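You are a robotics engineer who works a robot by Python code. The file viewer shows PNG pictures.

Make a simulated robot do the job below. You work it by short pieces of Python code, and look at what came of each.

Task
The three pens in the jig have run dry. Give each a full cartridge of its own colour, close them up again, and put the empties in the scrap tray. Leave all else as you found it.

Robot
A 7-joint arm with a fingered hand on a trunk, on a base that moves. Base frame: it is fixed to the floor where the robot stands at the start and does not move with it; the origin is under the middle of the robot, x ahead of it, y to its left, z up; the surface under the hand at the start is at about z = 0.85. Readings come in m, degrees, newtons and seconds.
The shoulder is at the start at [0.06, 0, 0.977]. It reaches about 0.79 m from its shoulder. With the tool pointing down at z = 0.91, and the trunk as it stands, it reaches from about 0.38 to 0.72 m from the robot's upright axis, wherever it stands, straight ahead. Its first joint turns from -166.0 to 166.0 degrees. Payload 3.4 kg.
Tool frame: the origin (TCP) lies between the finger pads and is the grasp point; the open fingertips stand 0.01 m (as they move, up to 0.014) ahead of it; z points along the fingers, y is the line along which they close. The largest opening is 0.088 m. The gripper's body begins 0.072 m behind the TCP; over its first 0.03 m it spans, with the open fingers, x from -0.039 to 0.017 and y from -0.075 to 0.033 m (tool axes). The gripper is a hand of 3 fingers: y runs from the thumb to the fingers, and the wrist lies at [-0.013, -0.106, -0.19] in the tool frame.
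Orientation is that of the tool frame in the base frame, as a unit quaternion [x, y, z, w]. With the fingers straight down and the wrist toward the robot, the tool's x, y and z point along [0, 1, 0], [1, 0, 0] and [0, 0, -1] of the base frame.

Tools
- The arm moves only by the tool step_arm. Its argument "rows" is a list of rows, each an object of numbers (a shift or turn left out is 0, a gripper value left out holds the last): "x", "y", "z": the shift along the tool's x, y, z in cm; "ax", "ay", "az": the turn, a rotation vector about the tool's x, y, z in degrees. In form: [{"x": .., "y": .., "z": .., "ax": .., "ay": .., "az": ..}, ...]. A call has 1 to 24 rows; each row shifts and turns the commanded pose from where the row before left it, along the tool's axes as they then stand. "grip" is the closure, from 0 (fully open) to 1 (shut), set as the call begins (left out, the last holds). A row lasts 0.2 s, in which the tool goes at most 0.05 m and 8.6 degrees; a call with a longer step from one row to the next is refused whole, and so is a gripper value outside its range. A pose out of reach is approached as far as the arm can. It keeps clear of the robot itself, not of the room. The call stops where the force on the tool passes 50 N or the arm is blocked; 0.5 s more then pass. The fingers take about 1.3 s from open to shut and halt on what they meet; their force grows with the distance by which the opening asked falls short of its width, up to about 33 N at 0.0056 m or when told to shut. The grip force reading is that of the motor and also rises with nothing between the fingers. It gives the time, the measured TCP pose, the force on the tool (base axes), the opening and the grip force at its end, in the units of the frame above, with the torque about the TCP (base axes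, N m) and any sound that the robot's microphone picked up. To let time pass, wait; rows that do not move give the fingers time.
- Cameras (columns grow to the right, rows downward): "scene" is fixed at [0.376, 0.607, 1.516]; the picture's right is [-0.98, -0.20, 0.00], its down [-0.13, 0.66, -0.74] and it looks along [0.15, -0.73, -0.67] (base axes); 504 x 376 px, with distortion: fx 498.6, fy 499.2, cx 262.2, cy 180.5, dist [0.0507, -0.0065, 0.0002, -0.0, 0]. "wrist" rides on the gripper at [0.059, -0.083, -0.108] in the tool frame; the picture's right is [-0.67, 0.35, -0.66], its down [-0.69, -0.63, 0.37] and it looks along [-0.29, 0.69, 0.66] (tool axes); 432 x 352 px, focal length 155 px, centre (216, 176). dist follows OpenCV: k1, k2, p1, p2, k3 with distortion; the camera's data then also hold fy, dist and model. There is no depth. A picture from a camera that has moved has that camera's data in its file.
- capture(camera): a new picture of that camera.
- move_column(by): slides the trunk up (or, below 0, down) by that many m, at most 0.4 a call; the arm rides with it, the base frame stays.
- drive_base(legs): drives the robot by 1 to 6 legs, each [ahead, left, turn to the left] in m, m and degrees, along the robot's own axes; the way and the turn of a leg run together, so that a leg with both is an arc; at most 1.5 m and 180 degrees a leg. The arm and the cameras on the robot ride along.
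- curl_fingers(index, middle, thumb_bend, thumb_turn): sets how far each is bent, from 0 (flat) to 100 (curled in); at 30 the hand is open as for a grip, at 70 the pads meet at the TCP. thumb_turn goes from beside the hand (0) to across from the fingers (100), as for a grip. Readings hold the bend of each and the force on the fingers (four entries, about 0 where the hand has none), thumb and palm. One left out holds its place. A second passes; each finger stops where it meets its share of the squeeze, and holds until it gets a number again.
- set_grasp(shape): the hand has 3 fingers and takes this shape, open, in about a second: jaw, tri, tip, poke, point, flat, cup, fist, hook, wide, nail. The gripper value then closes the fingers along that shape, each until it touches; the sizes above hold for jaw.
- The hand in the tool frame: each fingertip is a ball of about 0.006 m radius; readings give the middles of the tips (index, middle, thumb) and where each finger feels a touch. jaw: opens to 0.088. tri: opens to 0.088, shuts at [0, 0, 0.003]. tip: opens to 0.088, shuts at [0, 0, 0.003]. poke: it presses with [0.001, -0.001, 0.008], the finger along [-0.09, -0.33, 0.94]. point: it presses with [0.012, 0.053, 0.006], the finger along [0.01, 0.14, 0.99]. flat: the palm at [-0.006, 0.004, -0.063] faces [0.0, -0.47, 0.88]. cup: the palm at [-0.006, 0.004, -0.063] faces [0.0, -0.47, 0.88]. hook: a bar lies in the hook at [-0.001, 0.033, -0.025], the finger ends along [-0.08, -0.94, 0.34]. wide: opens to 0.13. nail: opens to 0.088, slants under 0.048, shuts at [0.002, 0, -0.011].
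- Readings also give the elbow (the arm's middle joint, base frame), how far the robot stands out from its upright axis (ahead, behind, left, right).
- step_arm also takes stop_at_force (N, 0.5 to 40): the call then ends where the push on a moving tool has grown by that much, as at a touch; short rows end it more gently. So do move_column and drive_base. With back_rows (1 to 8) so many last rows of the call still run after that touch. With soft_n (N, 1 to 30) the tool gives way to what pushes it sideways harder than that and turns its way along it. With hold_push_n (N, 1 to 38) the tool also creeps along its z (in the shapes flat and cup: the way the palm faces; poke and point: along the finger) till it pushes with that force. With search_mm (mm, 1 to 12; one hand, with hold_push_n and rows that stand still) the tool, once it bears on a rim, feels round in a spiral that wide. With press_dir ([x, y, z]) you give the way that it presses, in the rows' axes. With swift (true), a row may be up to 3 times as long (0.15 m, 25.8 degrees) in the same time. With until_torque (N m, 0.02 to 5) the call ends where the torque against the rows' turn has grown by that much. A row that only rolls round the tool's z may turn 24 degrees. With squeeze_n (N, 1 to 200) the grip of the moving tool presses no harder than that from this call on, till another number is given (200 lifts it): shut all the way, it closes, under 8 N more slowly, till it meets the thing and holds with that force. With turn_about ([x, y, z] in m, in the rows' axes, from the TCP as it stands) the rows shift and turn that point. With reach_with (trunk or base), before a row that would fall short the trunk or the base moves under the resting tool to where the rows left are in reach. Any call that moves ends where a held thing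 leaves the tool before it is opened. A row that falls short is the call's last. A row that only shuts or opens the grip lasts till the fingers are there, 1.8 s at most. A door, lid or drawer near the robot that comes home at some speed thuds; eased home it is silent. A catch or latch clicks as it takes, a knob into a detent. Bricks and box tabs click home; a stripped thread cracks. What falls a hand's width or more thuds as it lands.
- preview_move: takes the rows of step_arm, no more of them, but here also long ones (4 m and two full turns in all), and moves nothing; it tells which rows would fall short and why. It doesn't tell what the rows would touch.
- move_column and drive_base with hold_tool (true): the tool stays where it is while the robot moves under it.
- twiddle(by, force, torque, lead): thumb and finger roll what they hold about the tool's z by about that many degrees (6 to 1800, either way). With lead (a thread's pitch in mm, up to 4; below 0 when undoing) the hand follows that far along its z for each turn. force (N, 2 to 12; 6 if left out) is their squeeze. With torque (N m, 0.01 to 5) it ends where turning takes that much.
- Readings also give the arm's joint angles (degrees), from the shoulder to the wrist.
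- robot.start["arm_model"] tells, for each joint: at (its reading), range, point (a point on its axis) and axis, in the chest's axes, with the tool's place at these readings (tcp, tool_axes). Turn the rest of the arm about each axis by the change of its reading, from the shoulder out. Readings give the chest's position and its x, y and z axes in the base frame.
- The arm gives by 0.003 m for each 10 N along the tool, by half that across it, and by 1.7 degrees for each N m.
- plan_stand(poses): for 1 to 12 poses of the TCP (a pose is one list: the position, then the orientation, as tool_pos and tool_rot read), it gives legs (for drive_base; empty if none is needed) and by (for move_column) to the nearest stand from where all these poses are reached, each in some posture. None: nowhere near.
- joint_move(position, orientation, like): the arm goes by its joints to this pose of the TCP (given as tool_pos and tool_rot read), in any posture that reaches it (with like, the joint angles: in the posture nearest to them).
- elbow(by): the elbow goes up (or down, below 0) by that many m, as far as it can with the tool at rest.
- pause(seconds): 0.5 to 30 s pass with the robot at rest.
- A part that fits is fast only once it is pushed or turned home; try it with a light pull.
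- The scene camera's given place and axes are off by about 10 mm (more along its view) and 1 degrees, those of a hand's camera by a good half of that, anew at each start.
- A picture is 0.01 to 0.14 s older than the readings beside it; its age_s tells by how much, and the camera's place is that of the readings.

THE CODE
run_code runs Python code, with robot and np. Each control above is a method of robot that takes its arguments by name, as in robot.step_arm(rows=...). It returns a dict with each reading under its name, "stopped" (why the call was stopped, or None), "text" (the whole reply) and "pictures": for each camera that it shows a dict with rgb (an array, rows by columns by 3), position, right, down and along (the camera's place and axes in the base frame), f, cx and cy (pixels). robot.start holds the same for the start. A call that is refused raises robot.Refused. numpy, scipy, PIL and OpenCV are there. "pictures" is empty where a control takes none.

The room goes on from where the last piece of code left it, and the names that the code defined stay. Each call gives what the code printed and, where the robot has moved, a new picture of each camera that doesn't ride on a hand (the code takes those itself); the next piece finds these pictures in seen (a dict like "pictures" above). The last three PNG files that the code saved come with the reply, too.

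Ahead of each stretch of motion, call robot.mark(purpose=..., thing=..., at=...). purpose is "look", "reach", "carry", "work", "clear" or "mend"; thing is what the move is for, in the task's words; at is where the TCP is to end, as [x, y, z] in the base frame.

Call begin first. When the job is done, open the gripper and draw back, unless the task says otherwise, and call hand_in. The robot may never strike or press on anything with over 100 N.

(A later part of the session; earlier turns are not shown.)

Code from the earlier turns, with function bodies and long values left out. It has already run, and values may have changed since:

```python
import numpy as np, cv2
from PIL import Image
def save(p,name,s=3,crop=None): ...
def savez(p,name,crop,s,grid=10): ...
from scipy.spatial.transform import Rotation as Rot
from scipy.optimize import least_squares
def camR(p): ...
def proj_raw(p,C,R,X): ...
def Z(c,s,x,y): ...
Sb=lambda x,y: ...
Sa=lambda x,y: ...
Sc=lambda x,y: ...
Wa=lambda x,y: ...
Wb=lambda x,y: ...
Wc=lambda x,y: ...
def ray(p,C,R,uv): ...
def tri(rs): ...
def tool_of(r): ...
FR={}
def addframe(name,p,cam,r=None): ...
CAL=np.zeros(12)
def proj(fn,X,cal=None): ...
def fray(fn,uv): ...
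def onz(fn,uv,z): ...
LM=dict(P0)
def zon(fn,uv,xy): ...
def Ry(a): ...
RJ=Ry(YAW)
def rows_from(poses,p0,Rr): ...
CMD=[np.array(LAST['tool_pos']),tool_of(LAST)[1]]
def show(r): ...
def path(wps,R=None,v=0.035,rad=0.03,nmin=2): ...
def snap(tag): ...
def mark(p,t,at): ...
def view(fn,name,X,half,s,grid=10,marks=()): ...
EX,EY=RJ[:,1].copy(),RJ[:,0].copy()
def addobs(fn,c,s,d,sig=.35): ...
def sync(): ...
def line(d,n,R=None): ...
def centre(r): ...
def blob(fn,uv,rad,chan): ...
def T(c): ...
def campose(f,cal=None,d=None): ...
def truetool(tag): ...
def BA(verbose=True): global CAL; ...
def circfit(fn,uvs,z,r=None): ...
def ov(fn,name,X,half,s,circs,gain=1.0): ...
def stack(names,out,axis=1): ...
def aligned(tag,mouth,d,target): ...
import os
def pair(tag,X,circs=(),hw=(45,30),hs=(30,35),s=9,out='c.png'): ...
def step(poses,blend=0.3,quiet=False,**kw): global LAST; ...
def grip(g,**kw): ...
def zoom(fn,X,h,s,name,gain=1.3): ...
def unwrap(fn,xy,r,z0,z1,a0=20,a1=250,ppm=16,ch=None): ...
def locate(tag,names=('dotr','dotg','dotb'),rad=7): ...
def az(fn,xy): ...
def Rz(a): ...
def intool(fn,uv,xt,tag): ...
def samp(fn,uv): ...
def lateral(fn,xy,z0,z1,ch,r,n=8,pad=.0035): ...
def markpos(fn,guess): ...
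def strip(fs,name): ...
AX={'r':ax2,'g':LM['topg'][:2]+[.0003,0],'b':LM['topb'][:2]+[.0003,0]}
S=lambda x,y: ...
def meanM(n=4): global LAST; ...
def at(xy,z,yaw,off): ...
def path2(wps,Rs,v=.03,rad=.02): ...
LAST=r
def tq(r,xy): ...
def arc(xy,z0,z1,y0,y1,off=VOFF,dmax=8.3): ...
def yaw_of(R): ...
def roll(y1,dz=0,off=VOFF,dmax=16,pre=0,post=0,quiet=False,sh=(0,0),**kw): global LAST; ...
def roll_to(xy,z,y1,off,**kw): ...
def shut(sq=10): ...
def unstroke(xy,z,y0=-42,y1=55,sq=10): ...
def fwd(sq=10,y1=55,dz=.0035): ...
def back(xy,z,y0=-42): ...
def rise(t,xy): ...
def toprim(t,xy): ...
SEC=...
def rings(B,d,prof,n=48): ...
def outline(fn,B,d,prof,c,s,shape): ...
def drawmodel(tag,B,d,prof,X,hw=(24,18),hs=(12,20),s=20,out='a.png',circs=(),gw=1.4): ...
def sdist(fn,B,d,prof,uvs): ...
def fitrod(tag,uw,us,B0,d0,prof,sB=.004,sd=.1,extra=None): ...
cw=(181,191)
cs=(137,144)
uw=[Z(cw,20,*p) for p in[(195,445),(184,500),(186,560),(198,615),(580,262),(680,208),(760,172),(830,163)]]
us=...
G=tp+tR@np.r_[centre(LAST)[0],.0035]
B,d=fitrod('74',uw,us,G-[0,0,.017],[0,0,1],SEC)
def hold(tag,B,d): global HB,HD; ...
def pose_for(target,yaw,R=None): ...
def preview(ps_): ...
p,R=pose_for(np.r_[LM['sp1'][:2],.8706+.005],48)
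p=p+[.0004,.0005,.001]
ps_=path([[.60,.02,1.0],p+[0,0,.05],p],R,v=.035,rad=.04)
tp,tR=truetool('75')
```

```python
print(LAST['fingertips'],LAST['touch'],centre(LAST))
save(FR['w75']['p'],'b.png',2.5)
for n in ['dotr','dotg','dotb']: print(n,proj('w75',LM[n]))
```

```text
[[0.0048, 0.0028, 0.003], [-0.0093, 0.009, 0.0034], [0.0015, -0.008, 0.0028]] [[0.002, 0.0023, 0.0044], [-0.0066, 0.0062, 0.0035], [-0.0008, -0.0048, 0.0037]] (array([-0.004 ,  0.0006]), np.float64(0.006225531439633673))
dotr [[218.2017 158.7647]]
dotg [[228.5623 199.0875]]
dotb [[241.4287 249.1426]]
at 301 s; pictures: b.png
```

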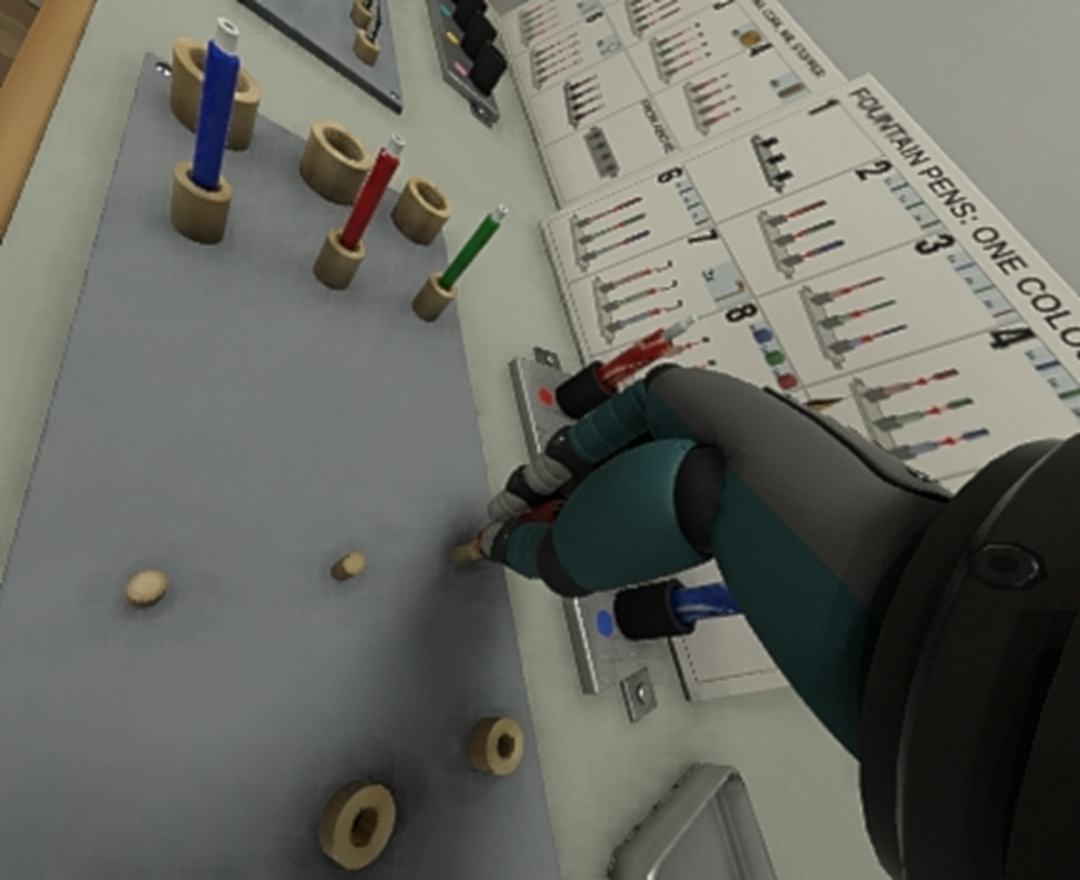

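```python
def locate2(tag,names=(),extra=(),rad=6):
    fn='w'+tag; f=FR[fn]; f['d']=np.zeros(6); uv=[blob(fn,proj(fn,LM[n])[0],rad,'rgb'.index(n[3])) for n in names]+[u for _,u in extra]
    X=np.array([LM[n] for n in names]+[LM[x] if isinstance(x,str) else x for x,_ in extra]); uv=np.array(uv,float)
    s=least_squares(lambda d:np.r_[((proj_raw(f['p'],*campose(f,CAL,d),X)-uv)/.3).ravel(),d[:3]/.0009,d[3:]/.0015],np.zeros(6),x_scale=.001,loss='soft_l1'); f['d']=s.x
    print(tag,'d',np.round(s.x*1000,1),'res',np.round(s.fun[:-6]*.3,1),truetool(tag)[0])
locate2('75',('dotr','dotb'))
for i,n in enumerate(['sp1','sp2','sp3']):
    ov('w75','t%d.png'%i,LM[n],(14,14),18,[(LM[n],.0039),(np.r_[LM[n][:2],.8565],.0039)],1.6)
stack(['t0.png','t1.png','t2.png'],'b.png')
for i in range(3): os.remove('t%d.png'%i)
```

```text
75 d [ 0.4 -0.4 -0.3  0.1  0.  -0.3] res [ 0.2  0.2 -0.1 -0. ] [ 0.5375 -0.0199  0.8996]
t0.png w75 (176, 205, 204, 233) 18
t1.png w75 (127, 211, 155, 239) 18
t2.png w75 (44, 220, 72, 248) 18
at 301 s; pictures: b.png
```

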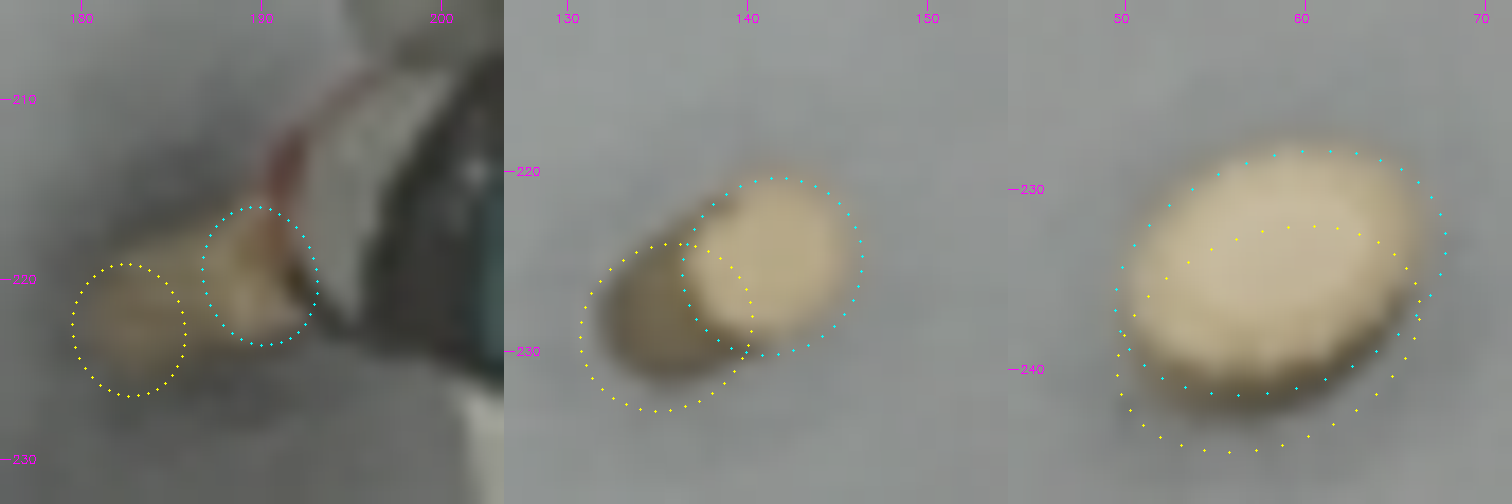

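```python
locate2('75',('dotr','dotb'),[('sp2',(141.3,224.4)),('sp3',(58.1,233.8))])
cw=(173,195);cs=(224,172)
uw=[Z(cw,18,*p) for p in[(420,255),(370,285),(335,320),(319,358),(322,390),(335,455),(352,492),(720,160),(800,122),(850,95)]]
us=[Z(cs,18,x-936,y) for x,y in[(1098,430),(1103,470),(1125,512),(1185,537),(1228,512),(1245,470),(1245,440),(1205,170),(1208,215)]]
tp,tR=truetool('75'); G=tp+tR@np.r_[centre(LAST)[0],.0038]; print('grip centre',G)
def thru(G): return lambda B,d:((B+d*((G-B)@d))-G)[:2]/.0007
B,d=fitrod('75',uw,us,G-[0,0,.019],[0,0,1],SEC,extra=thru(G))
drawmodel('75',B,d,SEC,tp-[0,0,.007],hw=(26,18),hs=(13,22),s=18,circs=[(LM['sp1'],.0038)],gw=1.8)
```

```text
75 d [ 0.6 -0.8 -0.7  0.3 -0.3  0.6] res [ 0.2 -0.1 -0.1 -0.2 -0.1  0.3  0.1  0. ] [ 0.5377 -0.0203  0.8992]
grip centre [ 0.5408 -0.0229  0.8954]
B [ 0.54   -0.0209  0.8764] lean deg [ 0.9 -1.1] res [ 0.3  0.   0.  -0.2 -0.7 -0.4  0.4  0.  -0.   0.   0.2  0.1  0.1  0.7  0.8  0.7  0.8 -0.   0.1] sd [0.4  0.26 0.64 0.87 0.44]
c1.png w75 (175, 194, 227, 230) 18
c2.png s75 (224, 170, 250, 214) 18
at 301 s; pictures: a.png
```

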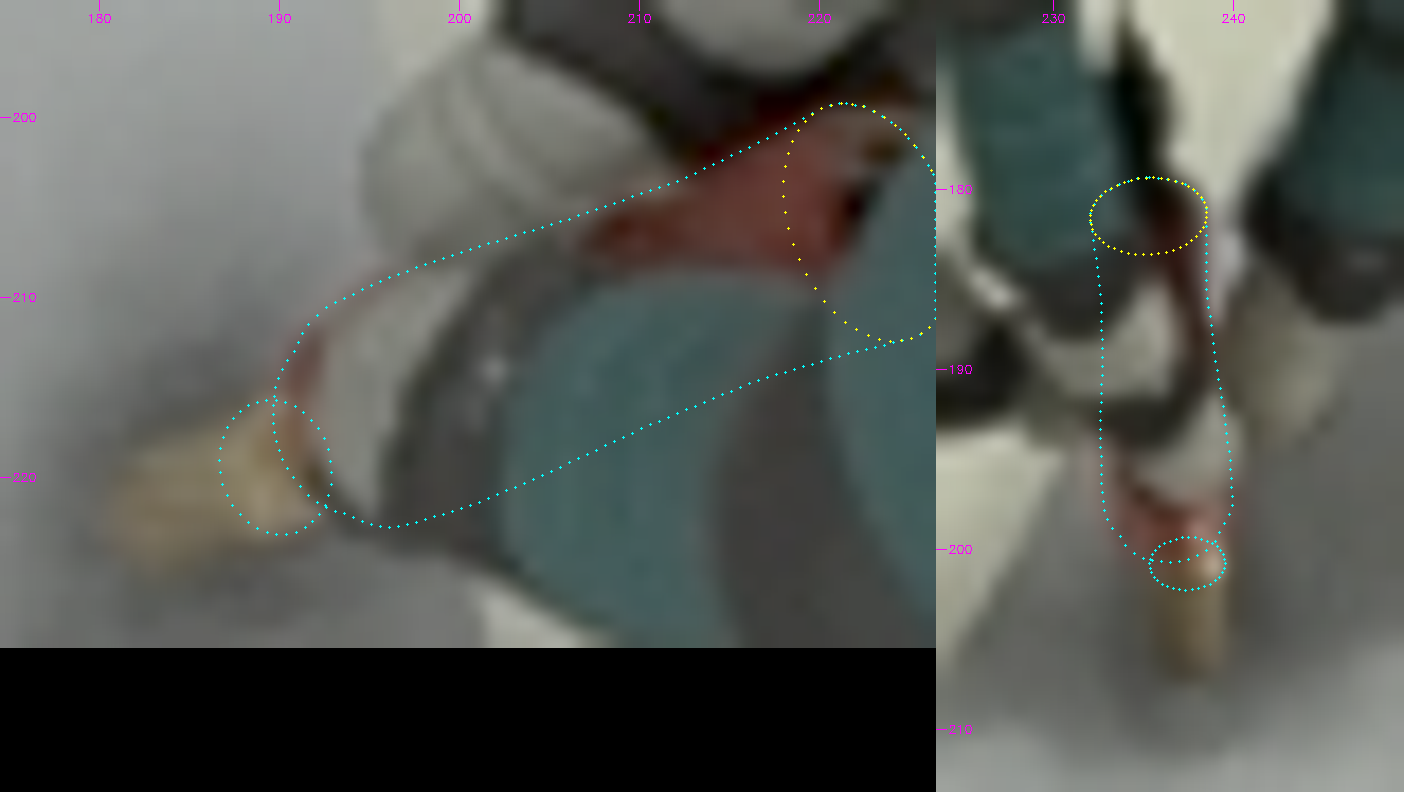

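```python
p0=CMD[0]+[-.0013,-.0006,0]
ps_=[(p0+[0,0,z],CMD[1]) for z in (-.001,-.003,-.005,-.007,-.009,-.012,-.015,-.018,-.02,-.022)]
r=step(ps_,stop_at_force=3)
print(r['fingertips'],r['touch'])
snap('76'); locate2('76',('dotr','dotb'))
tp,tR=truetool('76')
pair('76',tp-[0,0,.007],[(LM['sp1'],.0038),(np.r_[LM['sp1'][:2],.858],.0038)],hw=(26,18),hs=(13,22),s=18,out='a.png')
```

```text
t 303.3 pos [ 0.5354 -0.0181  0.8819] cmd [ 0.5351 -0.0201  0.8819] rot [ 1.6 -2.5 47.9] F [-0.1, 2.1, -0.8] M [0.02, 0.0, 0.02] gap 0.0014 gf 10.2 ff [4.3, 7.7, 0.0, 0.0, 7.3, 0.0] stopped stopped in row 10: the force on the tool changed by as much as was asked; the commanded pose now lies on the row's line, as far along as the tool got {}
[[0.0053, 0.0008, 0.0033], [-0.0095, 0.0082, 0.0027], [-0.0002, -0.0058, 0.0026]] [[0.0007, 0.0009, 0.0032], [-0.0073, 0.0049, 0.0031], [-0.0029, -0.0057, 0.0041]]
76 d [ 1.1  0.5 -0.1  0.2 -0.  -0.1] res [ 0.2  0.1 -0.1 -0.2] [ 0.5365 -0.0176  0.8818]
c1.png w76 (175, 191, 227, 227) 18
c2.png s76 (224, 178, 250, 222) 18
at 303 s; pictures: scene, a.png
```

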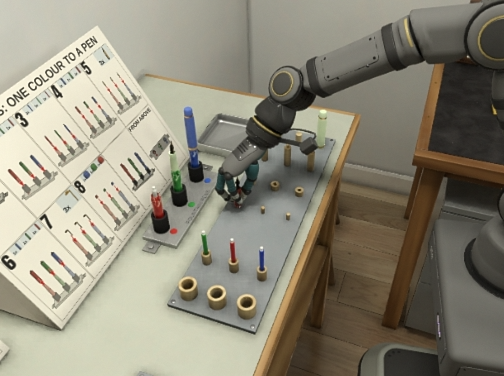

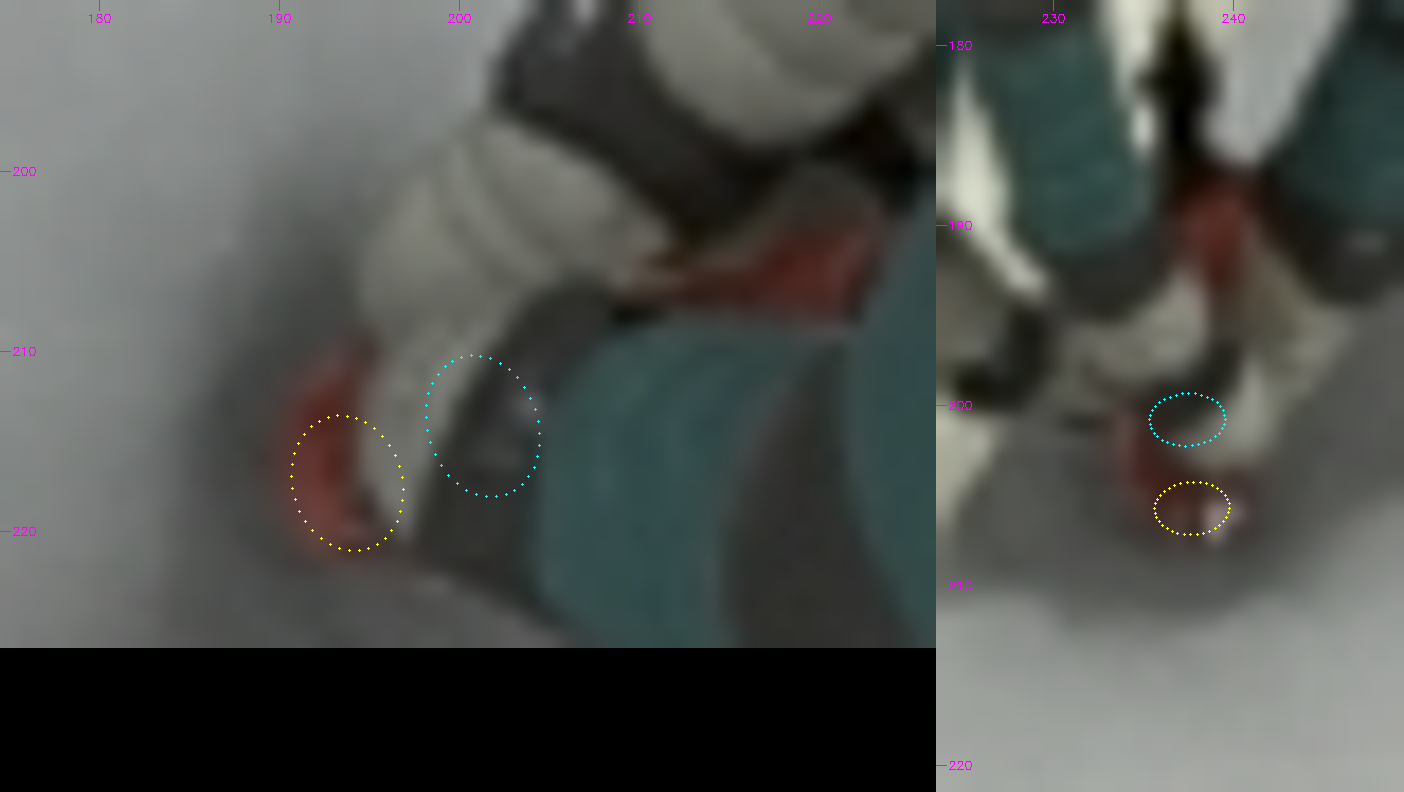

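```python
locate2('75',('dotr','dotb'),[('sp2',(141.3,224.4)),('sp3',(58.1,233.8))])
for i,n in enumerate(['cb','cr']):
    ov('w75','t%d.png'%i,LM[n]-[0,0,.012],(16,30) if i==0 else (16,30),14,[(LM[n],.0024),(LM[n]-[0,0,.005],.0037),(LM[n]-[0,0,.02],.0037)],1.3)
ov('w75','t2.png',np.r_[AX['r'],.944],(16,14),24,[(np.r_[AX['r'],.939],.0065),(np.r_[AX['r'],.947],.0037),(np.r_[AX['r'],.952],.0024)],1.0)
stack(['t0.png','t1.png','t2.png'],'b.png')
for i in range(3): os.remove('t%d.png'%i)
pair('74',np.r_[AX['r'],.945],[(np.r_[AX['r'],.939],.0065),(np.r_[AX['r'],.947],.0037),(np.r_[AX['r'],.952],.0024)],hw=(14,12),hs=(10,12),s=28,out='a.png')
```

```text
75 d [ 0.6 -0.8 -0.7  0.3 -0.3  0.6] res [ 0.2 -0.1 -0.1 -0.2 -0.1  0.3  0.1  0. ] [ 0.5377 -0.0203  0.8992]
t0.png w75 (72, -3, 104, 56) 14
t1.png w75 (137, 35, 169, 95) 14
t2.png w75 (253, 118, 285, 146) 24
c1.png w74 (161, 208, 189, 232) 28
c2.png s74 (144, 180, 164, 204) 28
at 303 s; pictures: b.png, a.png
```

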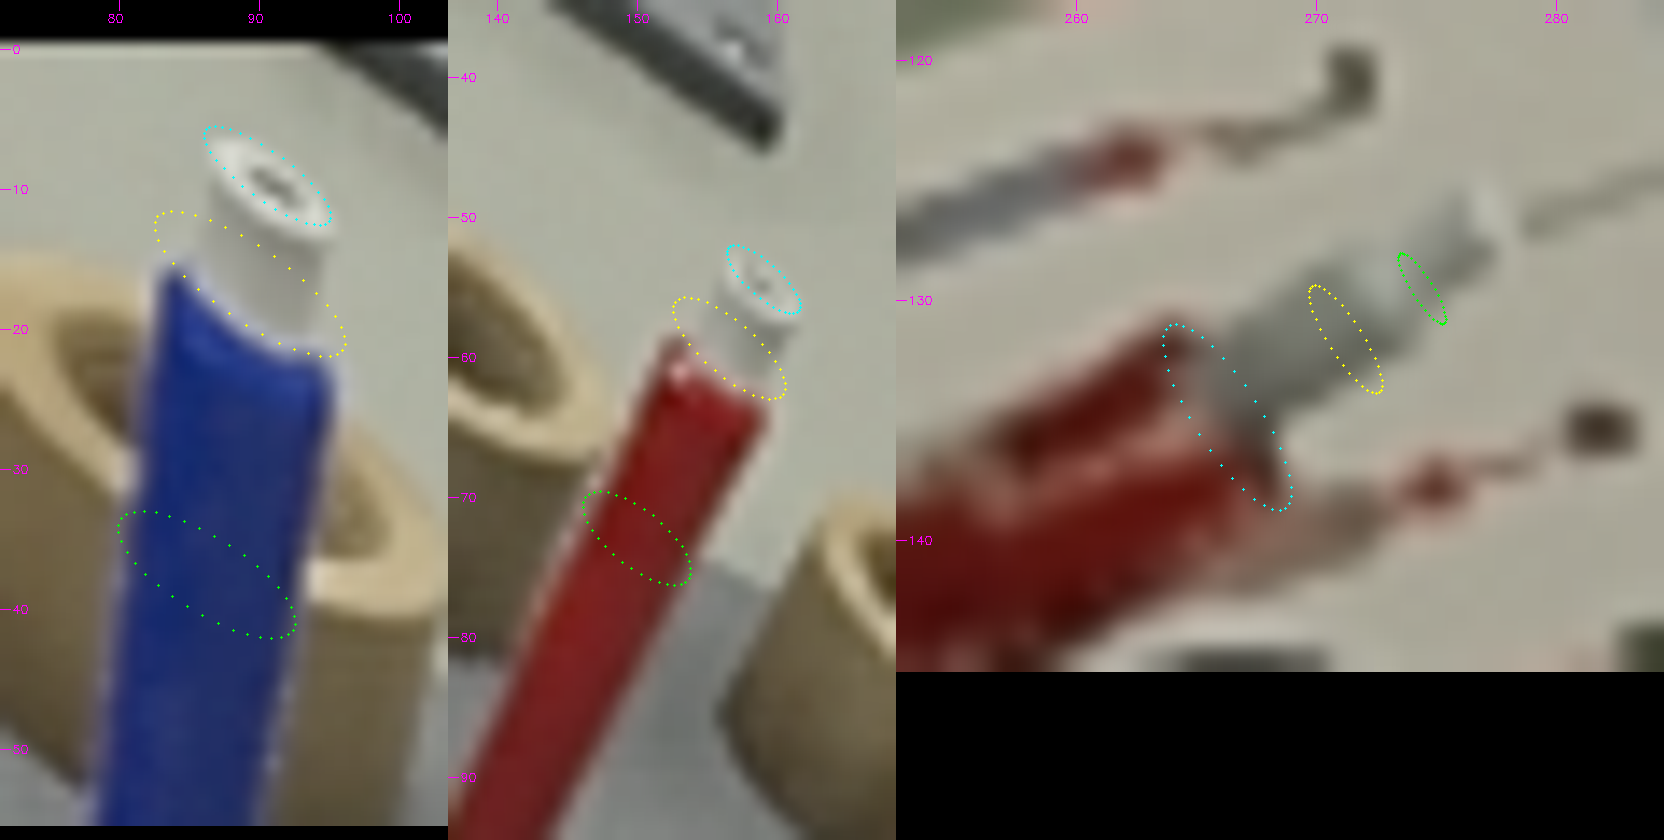

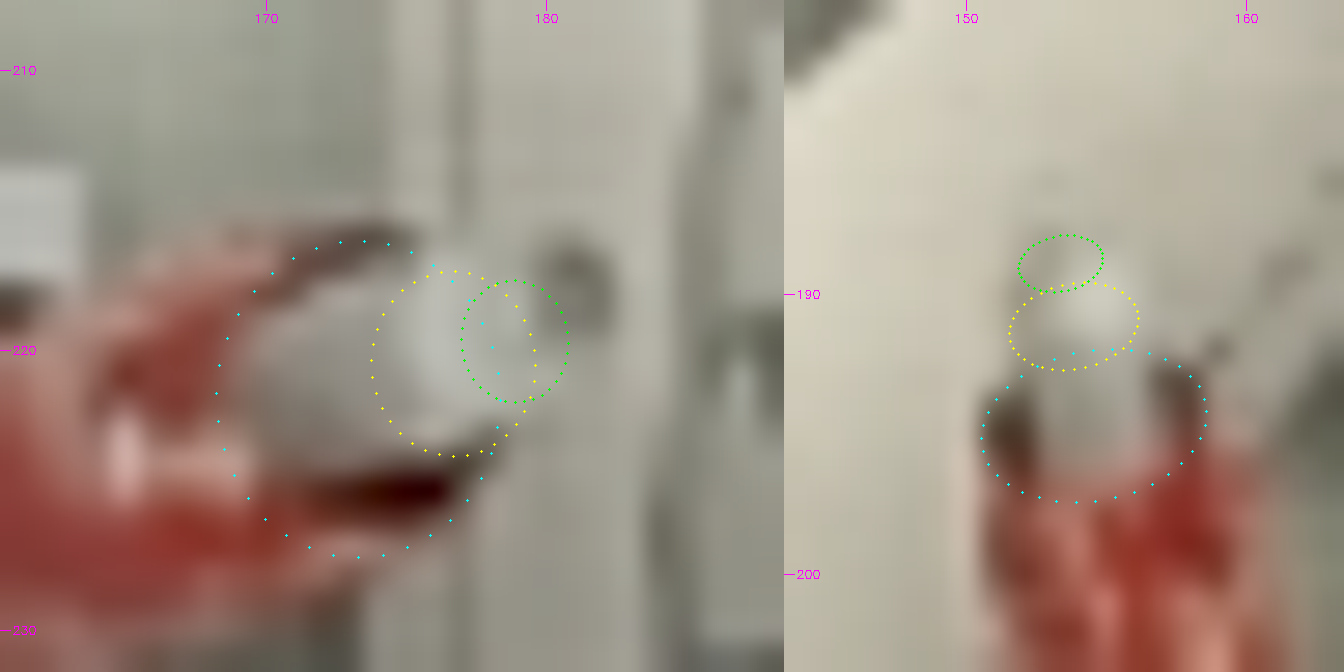

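```python
SECPARK=(truetool('76'),CMD[0].copy(),CMD[1].copy())
CMD[0]=np.array(LAST['tool_pos'])+[0,-.0008,0]
mark('clear','red grip section',CMD[0]+[0,0,.06])
grip(.72,quiet=True); print(LAST['finger_gap'],LAST['finger forces'],LAST['wrist_force'])
snap('77')
TIP=(.0003,-.0006)
p,R=at(AX['r'],.985,20,TIP)
mark('reach','empty red cartridge',at(AX['r'],.949,20,TIP)[0])
ps_=path2([CMD[0]+[0,0,.075],[.61,.04,.99],p],[CMD[1],R,R],v=.035,rad=.025); preview(ps_)
step(ps_)
LAST=robot.set_grasp(shape='tip'); show(LAST); print(LAST['fingertips'])
snap('78'); locate('78')
pair('78',np.r_[AX['r'],.955],[(np.r_[AX['r'],.939],.0065),(np.r_[AX['r'],.950],.0037),(np.r_[AX['r'],.9572],.0025)],hw=(24,18),hs=(14,20),s=18,out='a.png')
view('s78','b.png',LM['sp1']+[0,0,.02],(25,25),12)
```

```text
0.0258 [0.0, 0.1, 0.0, 0.1, 0.1, 0.0] [0.5, -0.3, 0.0]
every row is in reach
fingertips at the last pose, as now bent (base frame): [[0.676, 0.062, 0.982], [0.679, 0.048, 0.982], [0.641, 0.051, 0.983]]
t 308.4 pos [0.6594 0.0549 0.9872] cmd [0.6592 0.0549 0.9857] rot [-0.3  0.4 19.7] F [0.9, -0.7, 0.9] M [0.01, 0.02, 0.0] gap 0.0258 gf 0.0 ff [0.1, 0.0, 0.1, 0.0, 0.0, 0.0] stopped None {}
t 309.3 pos [0.6595 0.0548 0.9873] cmd [0.6592 0.0549 0.9857] rot [-0.2  0.3 19.7] F [0.4, 0.1, -1.0] M [0.0, 0.0, 0.01] gap 0.0859 gf 0.1 ff [0.0, 0.0, 0.0, 0.0, 0.0, 0.0] stopped None {}
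[[0.0006, 0.0486, 0.002], [-0.0083, -0.0019, -0.0359], [-0.0003, -0.0488, 0.0025]]
78 d [ 0.6 -0.5 -0.2 -0.1 -0.2  0.4] cost 0.7 [0.6601 0.0543 0.9871]
c1.png w78 (162, 197, 210, 233) 18
c2.png s78 (139, 167, 167, 207) 18
b.png s78 (212, 167, 262, 217) 12
at 309 s; pictures: scene, a.png, b.png
```

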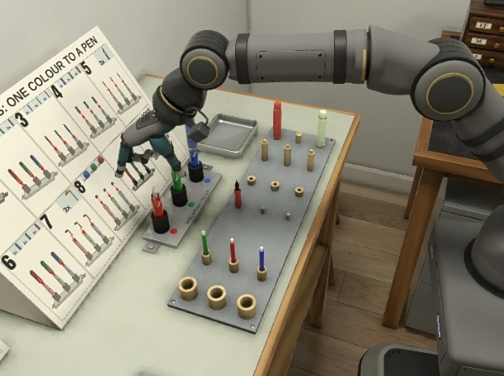

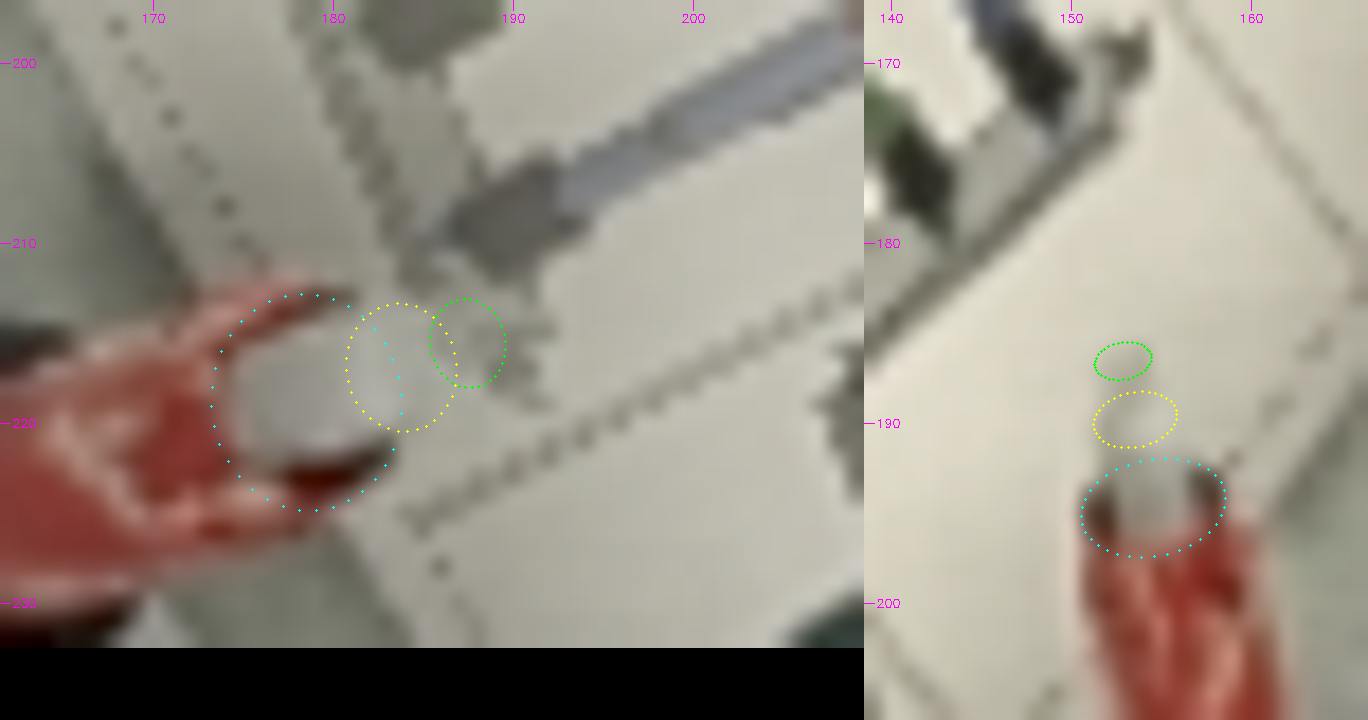

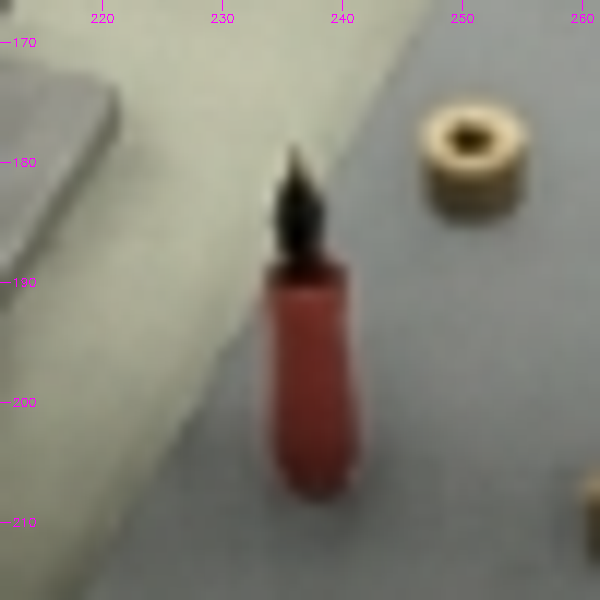

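```python
def goal(tag,p,w=.7):
    """command that should bring the true TCP to p, given the offset seen at tag"""
    return np.array(p)-w*(truetool(tag)[0]-CMD[0])
p,R=at(AX['r'],.9492,20,TIP); p=goal('78',p)
step(path([p],R,v=.012),grip=.76,blend=0)
snap('79'); locate('79'); tp,tR=truetool('79'); e=tR.T@(np.r_[AX['r'],.946]-tp); print('cartridge in tool',np.round(e*1000,1),LAST['fingertips'])
pair('79',np.r_[AX['r'],.948],[(np.r_[AX['r'],.939],.0065),(np.r_[AX['r'],.950],.0037),(np.r_[AX['r'],.9572],.0025)],hw=(24,18),hs=(14,20),s=18,out='a.png')
```

```text
t 310.9 pos [0.6584 0.0556 0.9475] cmd [0.6585 0.0554 0.9482] rot [-0.4  0.3 19.7] F [-0.6, -0.4, 0.6] M [0.02, 0.01, 0.04] gap 0.0246 gf 0.1 ff [0.0, 0.0, 0.0, 0.1, 0.0, 0.1] stopped None {}
79 d [ 0.7  0.4 -0.8  0.2 -0.2  0.5] cost 1.1 [0.6591 0.056  0.9467]
cartridge in tool [-0.7 -0.8  0.7] [[-0.0003, 0.0158, 0.0034], [-0.0066, -0.0029, -0.04], [0.0002, -0.0207, 0.0031]]
c1.png w79 (180, 192, 228, 228) 18
c2.png s79 (139, 170, 167, 210) 18
at 311 s; pictures: scene, a.png
```

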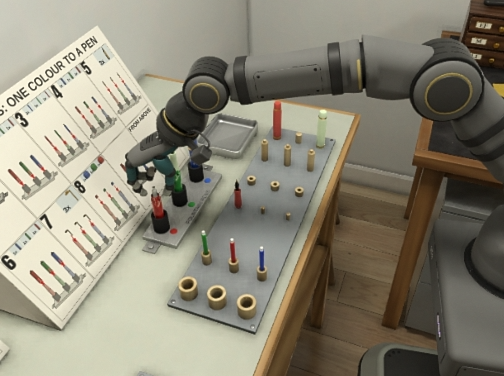

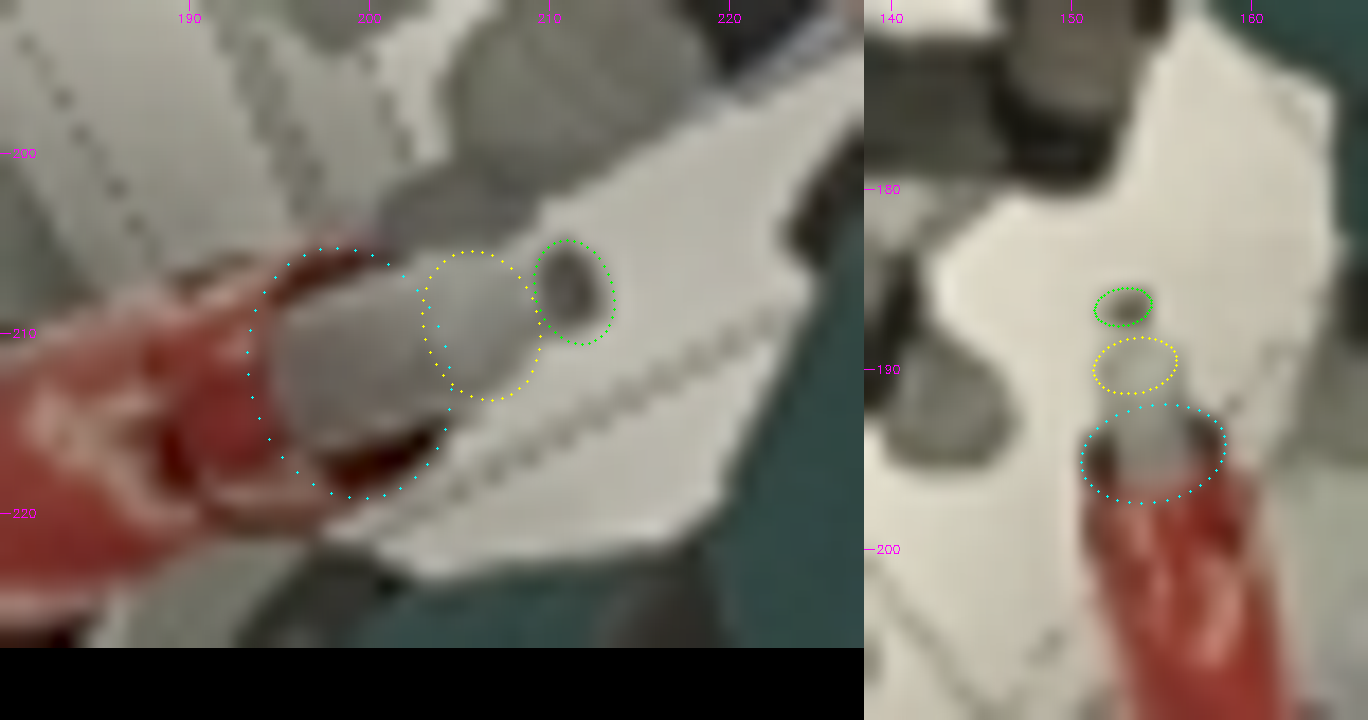

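```python
p=CMD[0]+CMD[1]@np.array([-.0007,0,-.0017])
step([(p,CMD[1])]*2,grip=1.0,squeeze_n=12,blend=0)
if LAST['finger forces'][4]<6: grip(1.0)
print(LAST['fingertips'],LAST['touch'])
ok=LAST['finger forces'][4]>6 and LAST['finger_gap']>.001
if ok:
    mark('carry','empty red cartridge',CMD[0]+[0,0,.07])
    p0=CMD[0].copy(); r=step([(p0+[0,0,z],CMD[1]) for z in (.0015,.003,.0045,.006,.008,.01,.013,.016,.02)],stop_at_force=10)
    print(LAST['fingertips'],LAST['touch'])
snap('80'); locate('80')
pair('80',np.r_[AX['r'],.955],[(np.r_[AX['r'],.939],.0065)],hw=(24,18),hs=(14,20),s=18,out='a.png')
```

```text
t 312.0 pos [0.6602 0.0542 0.95  ] cmd [0.6586 0.0547 0.9499] rot [-0.3  0.4 19.7] F [-0.4, 0.6, 2.1] M [0.02, 0.0, -0.02] gap 0.0 gf 8.3 ff [1.8, 0.0, 0.1, 0.0, 1.8, 0.1] stopped None {}
t 312.7 pos [0.6603 0.0543 0.9496] cmd [0.6586 0.0547 0.9499] rot [-0.3  0.4 19.7] F [0.7, 0.0, 0.0] M [-0.02, 0.0, -0.01] gap 0.0013 gf 11.9 ff [11.1, 0.1, 0.0, 0.0, 11.0, 0.1] stopped None {}
[[0.0003, 0.0054, 0.0044], [-0.0074, -0.003, -0.0453], [0.0001, -0.0086, 0.0019]] [[0.0006, 0.0023, 0.0045], None, [-0.0003, -0.0042, 0.0021]]
t 315.0 pos [0.6579 0.0562 0.9694] cmd [0.6584 0.0552 0.9698] rot [-0.3  0.4 19.7] F [1.3, -1.2, -0.2] M [-0.03, -0.05, -0.01] gap 0.0013 gf 12.1 ff [11.0, 0.0, 0.1, 0.0, 10.6, 0.2] stopped None {}
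[[0.002, 0.0048, 0.004], [-0.0073, -0.0022, -0.0488], [0.0009, -0.0094, 0.002]] [[0.0004, 0.0023, 0.0044], None, [0.0001, -0.0047, 0.0024]]
80 d [-0.5 -1.   0.2 -0.3  0.2  0.2] cost 0.7 [0.6574 0.0552 0.9696]
c1.png w80 (172, 194, 220, 230) 18
c2.png s80 (139, 167, 167, 207) 18
at 315 s; pictures: scene, a.png
```

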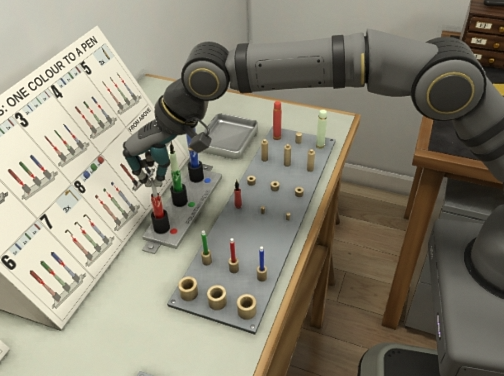

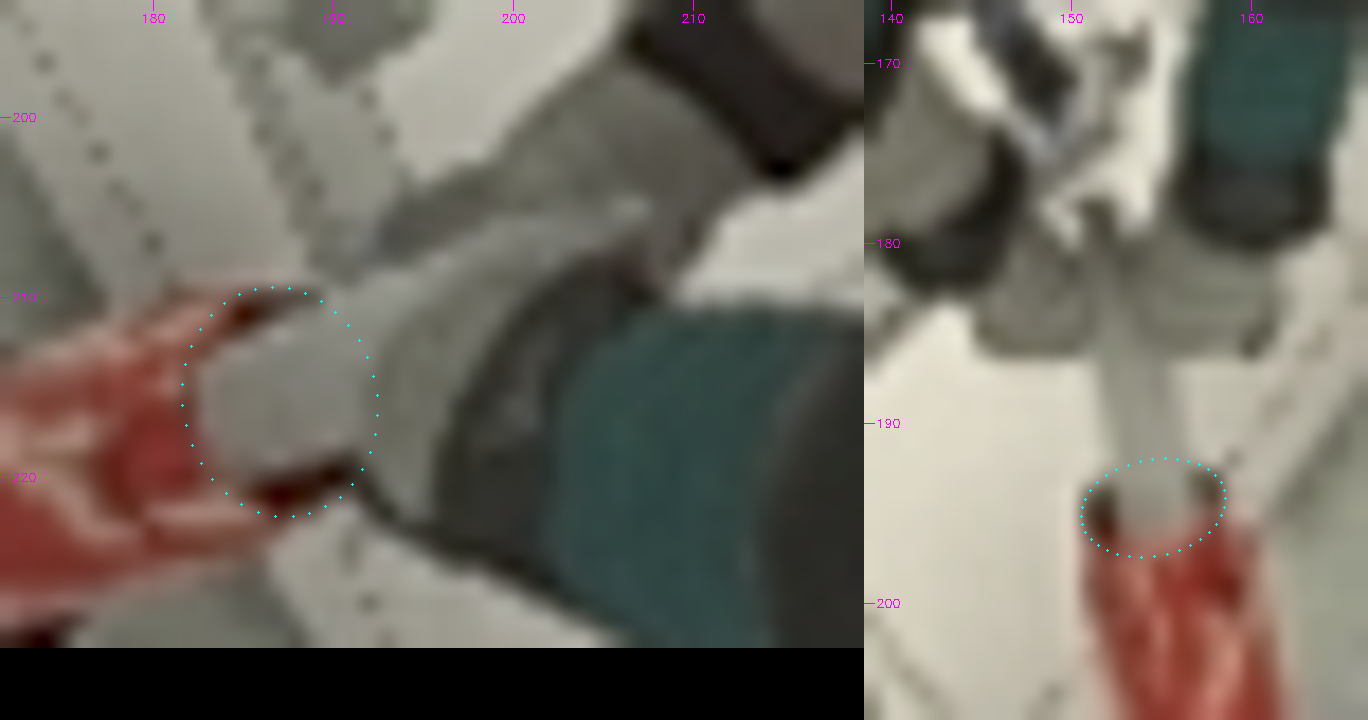

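```python
TC=np.array([.6015,-.216,0]); EX3=np.r_[EX[:2],0]; EY3=np.r_[EY[:2],0]; UP=np.array([0,0,1.])
def lean(a,yaw=0): return Rot.from_rotvec(-np.radians(a)*EX3).as_matrix()@Rz(yaw)@RJ
print(lean(25)[:,2])
def traypose(a_rod,a_hand,ox,L=.0605,h=0):
    Bp=TC+ox*EX3-.036*EY3+UP*(.852+.0037*np.sin(np.radians(a_rod))+h); R=lean(a_hand)
    return Bp+L*(np.sin(np.radians(a_rod))*EY3+np.cos(np.radians(a_rod))*UP)-R@np.array([0,-.001,.0033]),R
p0=CMD[0]+[.0007,-.0006,0]
pt,Rt=traypose(22,22,.009,h=.005)
ps1=[(p0+[0,0,z],CMD[1]) for z in (.004,.012,.022,.033)]
keep=[CMD[0].copy(),CMD[1].copy()]; CMD[0]=ps1[-1][0]
ps2=path2([p0+[0,0,.058],[.59,.0,1.025],[.582,-.13,1.02],pt+[0,0,.05],pt],[CMD[1],Rz(10)@RJ,lean(5),lean(18),Rt],v=.035,rad=[.012,.03,.04,.02])
CMD[0]=keep[0]; ps_=ps1+ps2; print(len(ps_)); print(np.round([p for p,_ in ps_],3)); preview(ps_)
```

```text
[-0.0688 -0.417  -0.9063]
20
[[ 0.659  0.055  0.974]
 [ 0.659  0.055  0.982]
 [ 0.659  0.055  0.992]
 [ 0.659  0.055  1.003]
 [ 0.659  0.055  1.012]
 [ 0.655  0.051  1.026]
 [ 0.639  0.039  1.027]
 [ 0.619  0.023  1.026]
 [ 0.599  0.003  1.025]
 [ 0.589 -0.026  1.024]
 [ 0.586 -0.059  1.023]
 [ 0.584 -0.092  1.021]
 [ 0.585 -0.126  1.017]
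 [ 0.589 -0.157  1.006]
 [ 0.597 -0.184  0.992]
 [ 0.604 -0.208  0.979]
 [ 0.608 -0.226  0.963]
 [ 0.609 -0.23   0.943]
 [ 0.609 -0.23   0.927]
 [ 0.609 -0.23   0.918]]
every row is in reach
fingertips at the last pose, as now bent (base frame): [[0.613, -0.231, 0.914], [0.609, -0.219, 0.967], [0.6, -0.229, 0.916]]
at 315 s; pictures: scene
```

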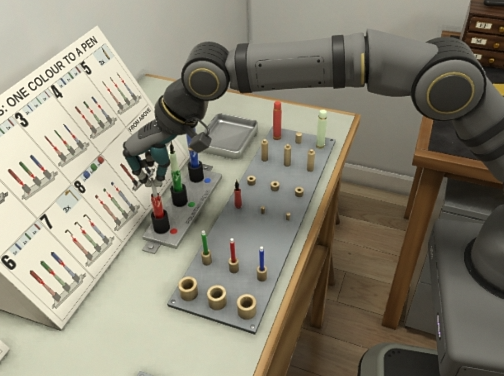

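```python
mark('carry','empty red cartridge',traypose(72,28,.009)[0])
step(ps_)
snap('81'); tp,tR=truetool('81')
print(LAST['fingertips'],LAST['touch'])
CART=np.array([[0,.0035],[.001,.0037],[.0655,.0037],[.0656,.0025],[.072,.0025]])
drawmodel('81',tp+tR@np.array([0,-.001,.0638]),-tR[:,2],CART,tp+tR@np.array([0,0,.03]),hw=(45,35),hs=(35,35),s=9)
```

```text
t 319.5 pos [ 0.6077 -0.2309  0.9187] cmd [ 0.6089 -0.23    0.9179] rot [-21.9   3.9  -0.5] F [-0.1, 0.7, 0.5] M [0.03, -0.01, -0.01] gap 0.0013 gf 12.0 ff [10.8, 0.1, 0.0, 0.0, 10.8, 0.1] stopped None {}
[[0.001, 0.0045, 0.0048], [-0.0073, -0.0022, -0.0488], [0.0009, -0.0094, 0.002]] [[0.0009, 0.0025, 0.0032], None, [0.0014, -0.0048, 0.0023]]
c1.png w81 (143, 182, 233, 252) 9
c2.png s81 (193, 83, 263, 153) 9
at 320 s; pictures: scene, a.png
```

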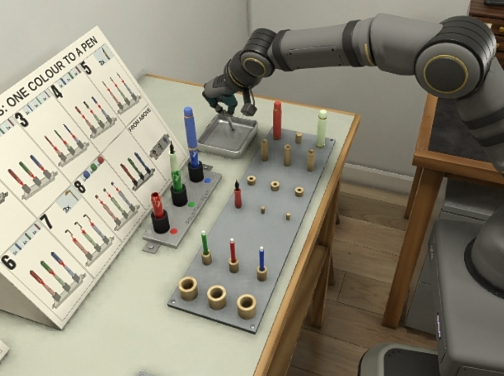

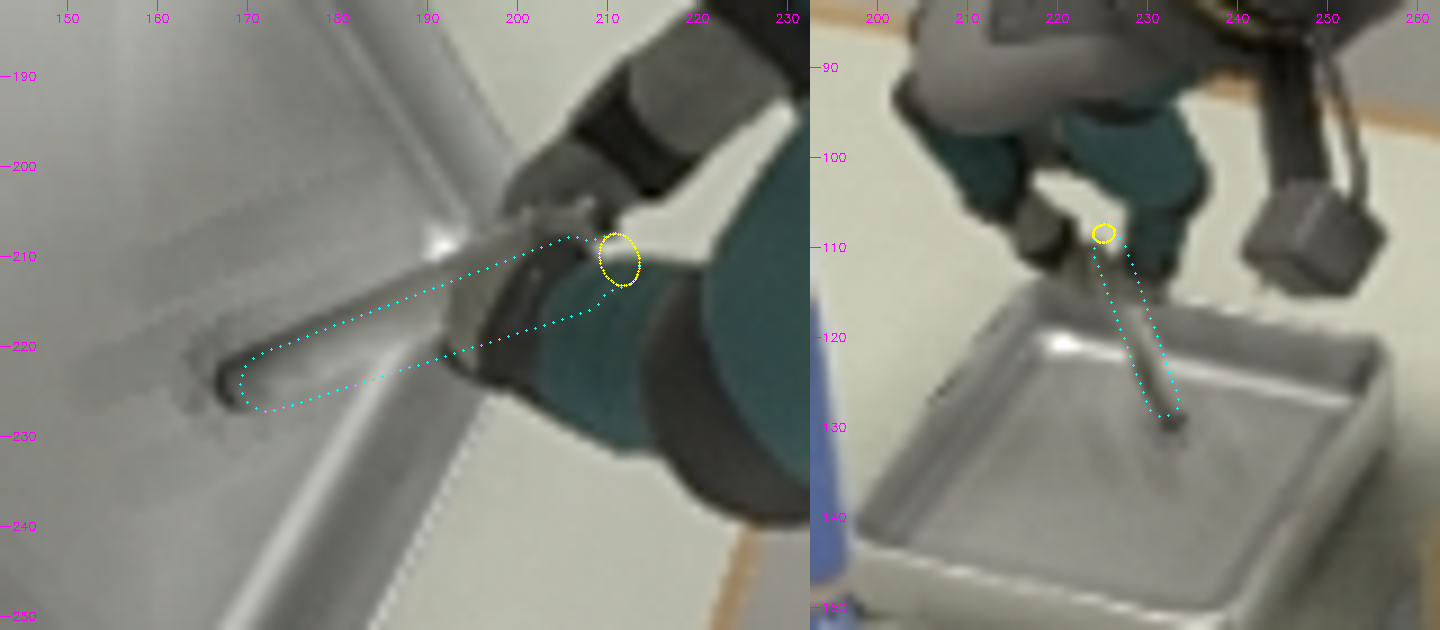

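```python
def layarc(ox,L=.064,a0=22):
    out=[]
    for a,h in zip(np.linspace(a0,74,11),np.linspace(a0,28,11)):
        p,R=traypose(a,h,ox,L=L,h=-.0012); out.append((p-(L-.0605)*np.sin(np.radians(a0))*EY3,R))
    return out
ps_=layarc(.009); print(np.round([p for p,_ in ps_],3))
r=step(ps_,stop_at_force=5)
snap('82'); tp,tR=truetool('82')
pair('82',tp-.025*EY3-[0,0,.01],[],hw=(55,40),hs=(35,35),s=8,out='a.png')
```

```text
[[ 0.609 -0.23   0.915]
 [ 0.61  -0.224  0.912]
 [ 0.611 -0.219  0.91 ]
 [ 0.612 -0.215  0.907]
 [ 0.613 -0.21   0.903]
 [ 0.613 -0.206  0.899]
 [ 0.614 -0.202  0.895]
 [ 0.614 -0.199  0.89 ]
 [ 0.615 -0.196  0.886]
 [ 0.615 -0.194  0.88 ]
 [ 0.616 -0.192  0.875]]
t 322.5 pos [ 0.6164 -0.1934  0.8739] cmd [ 0.6158 -0.1926  0.8746] rot [-28.    4.9  -0.3] F [0.8, 0.6, 0.4] M [-0.02, 0.0, -0.01] gap 0.0013 gf 12.2 ff [11.1, 0.1, 0.0, 0.0, 11.1, 0.0] stopped None {}
c1.png w82 (148, 183, 258, 263) 8
c2.png s82 (188, 100, 258, 170) 8
at 323 s; pictures: scene, a.png
```

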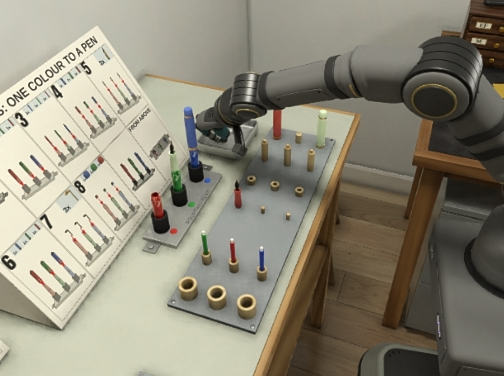

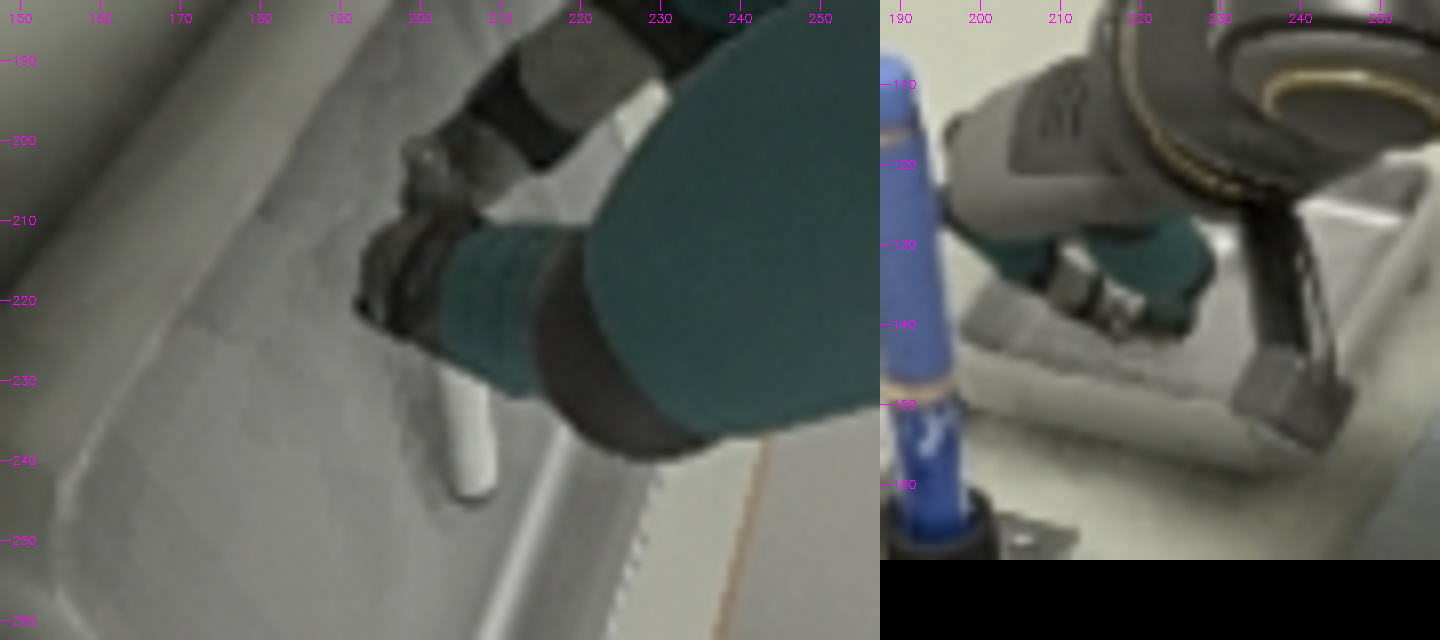

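```python
mark('clear','empty red cartridge',CMD[0]+[-.01,0,.06])
grip(.76,quiet=True); print(LAST['finger_gap'],LAST['finger forces'],LAST.get('heard'))
TIP=(.0005,-.001)
p,R=at(LM['cr'][:2],.944,20,TIP)
mark('reach','full red cartridge',p-[0,0,.021])
ps_=path2([[.603,-.19,.945],[.55,-.13,.985],p+[0,-.01,.035],p],[lean(20),lean(8,3),R,R],v=.04,rad=[.03,.04,.025]); preview(ps_); print(len(ps_))
step(ps_)
snap('83'); tp,tR=truetool('83')
pair('83',LM['cr']-[0,0,.005],[(LM['cr'],.0025),(LM['cr']-[0,0,.0065],.0037),(LM['cr']-[0,0,.04],.0037)],hw=(30,22),hs=(14,22),s=15,out='a.png')
view('s83','b.png',TC+[0,0,.86],(40,30),10)
```

```text
0.0198 [0.0, 0.0, 0.0, 0.1, 0.0, 0.0] None
every row is in reach
fingertips at the last pose, as now bent (base frame): [[0.533, 0.123, 0.939], [0.515, 0.113, 0.984], [0.5, 0.117, 0.94]]
15
t 327.5 pos [0.5147 0.1208 0.943 ] cmd [0.5153 0.1202 0.9437] rot [-0.3  0.4 19.7] F [0.0, -1.1, 0.1] M [0.01, 0.0, 0.01] gap 0.0199 gf 0.0 ff [0.0, 0.0, 0.0, 0.0, 0.1, 0.0] stopped None {}
c1.png w83 (164, 192, 224, 236) 15
c2.png s83 (217, 219, 245, 263) 15
b.png s83 (188, 107, 268, 167) 10
at 328 s; pictures: scene, a.png, b.png
```

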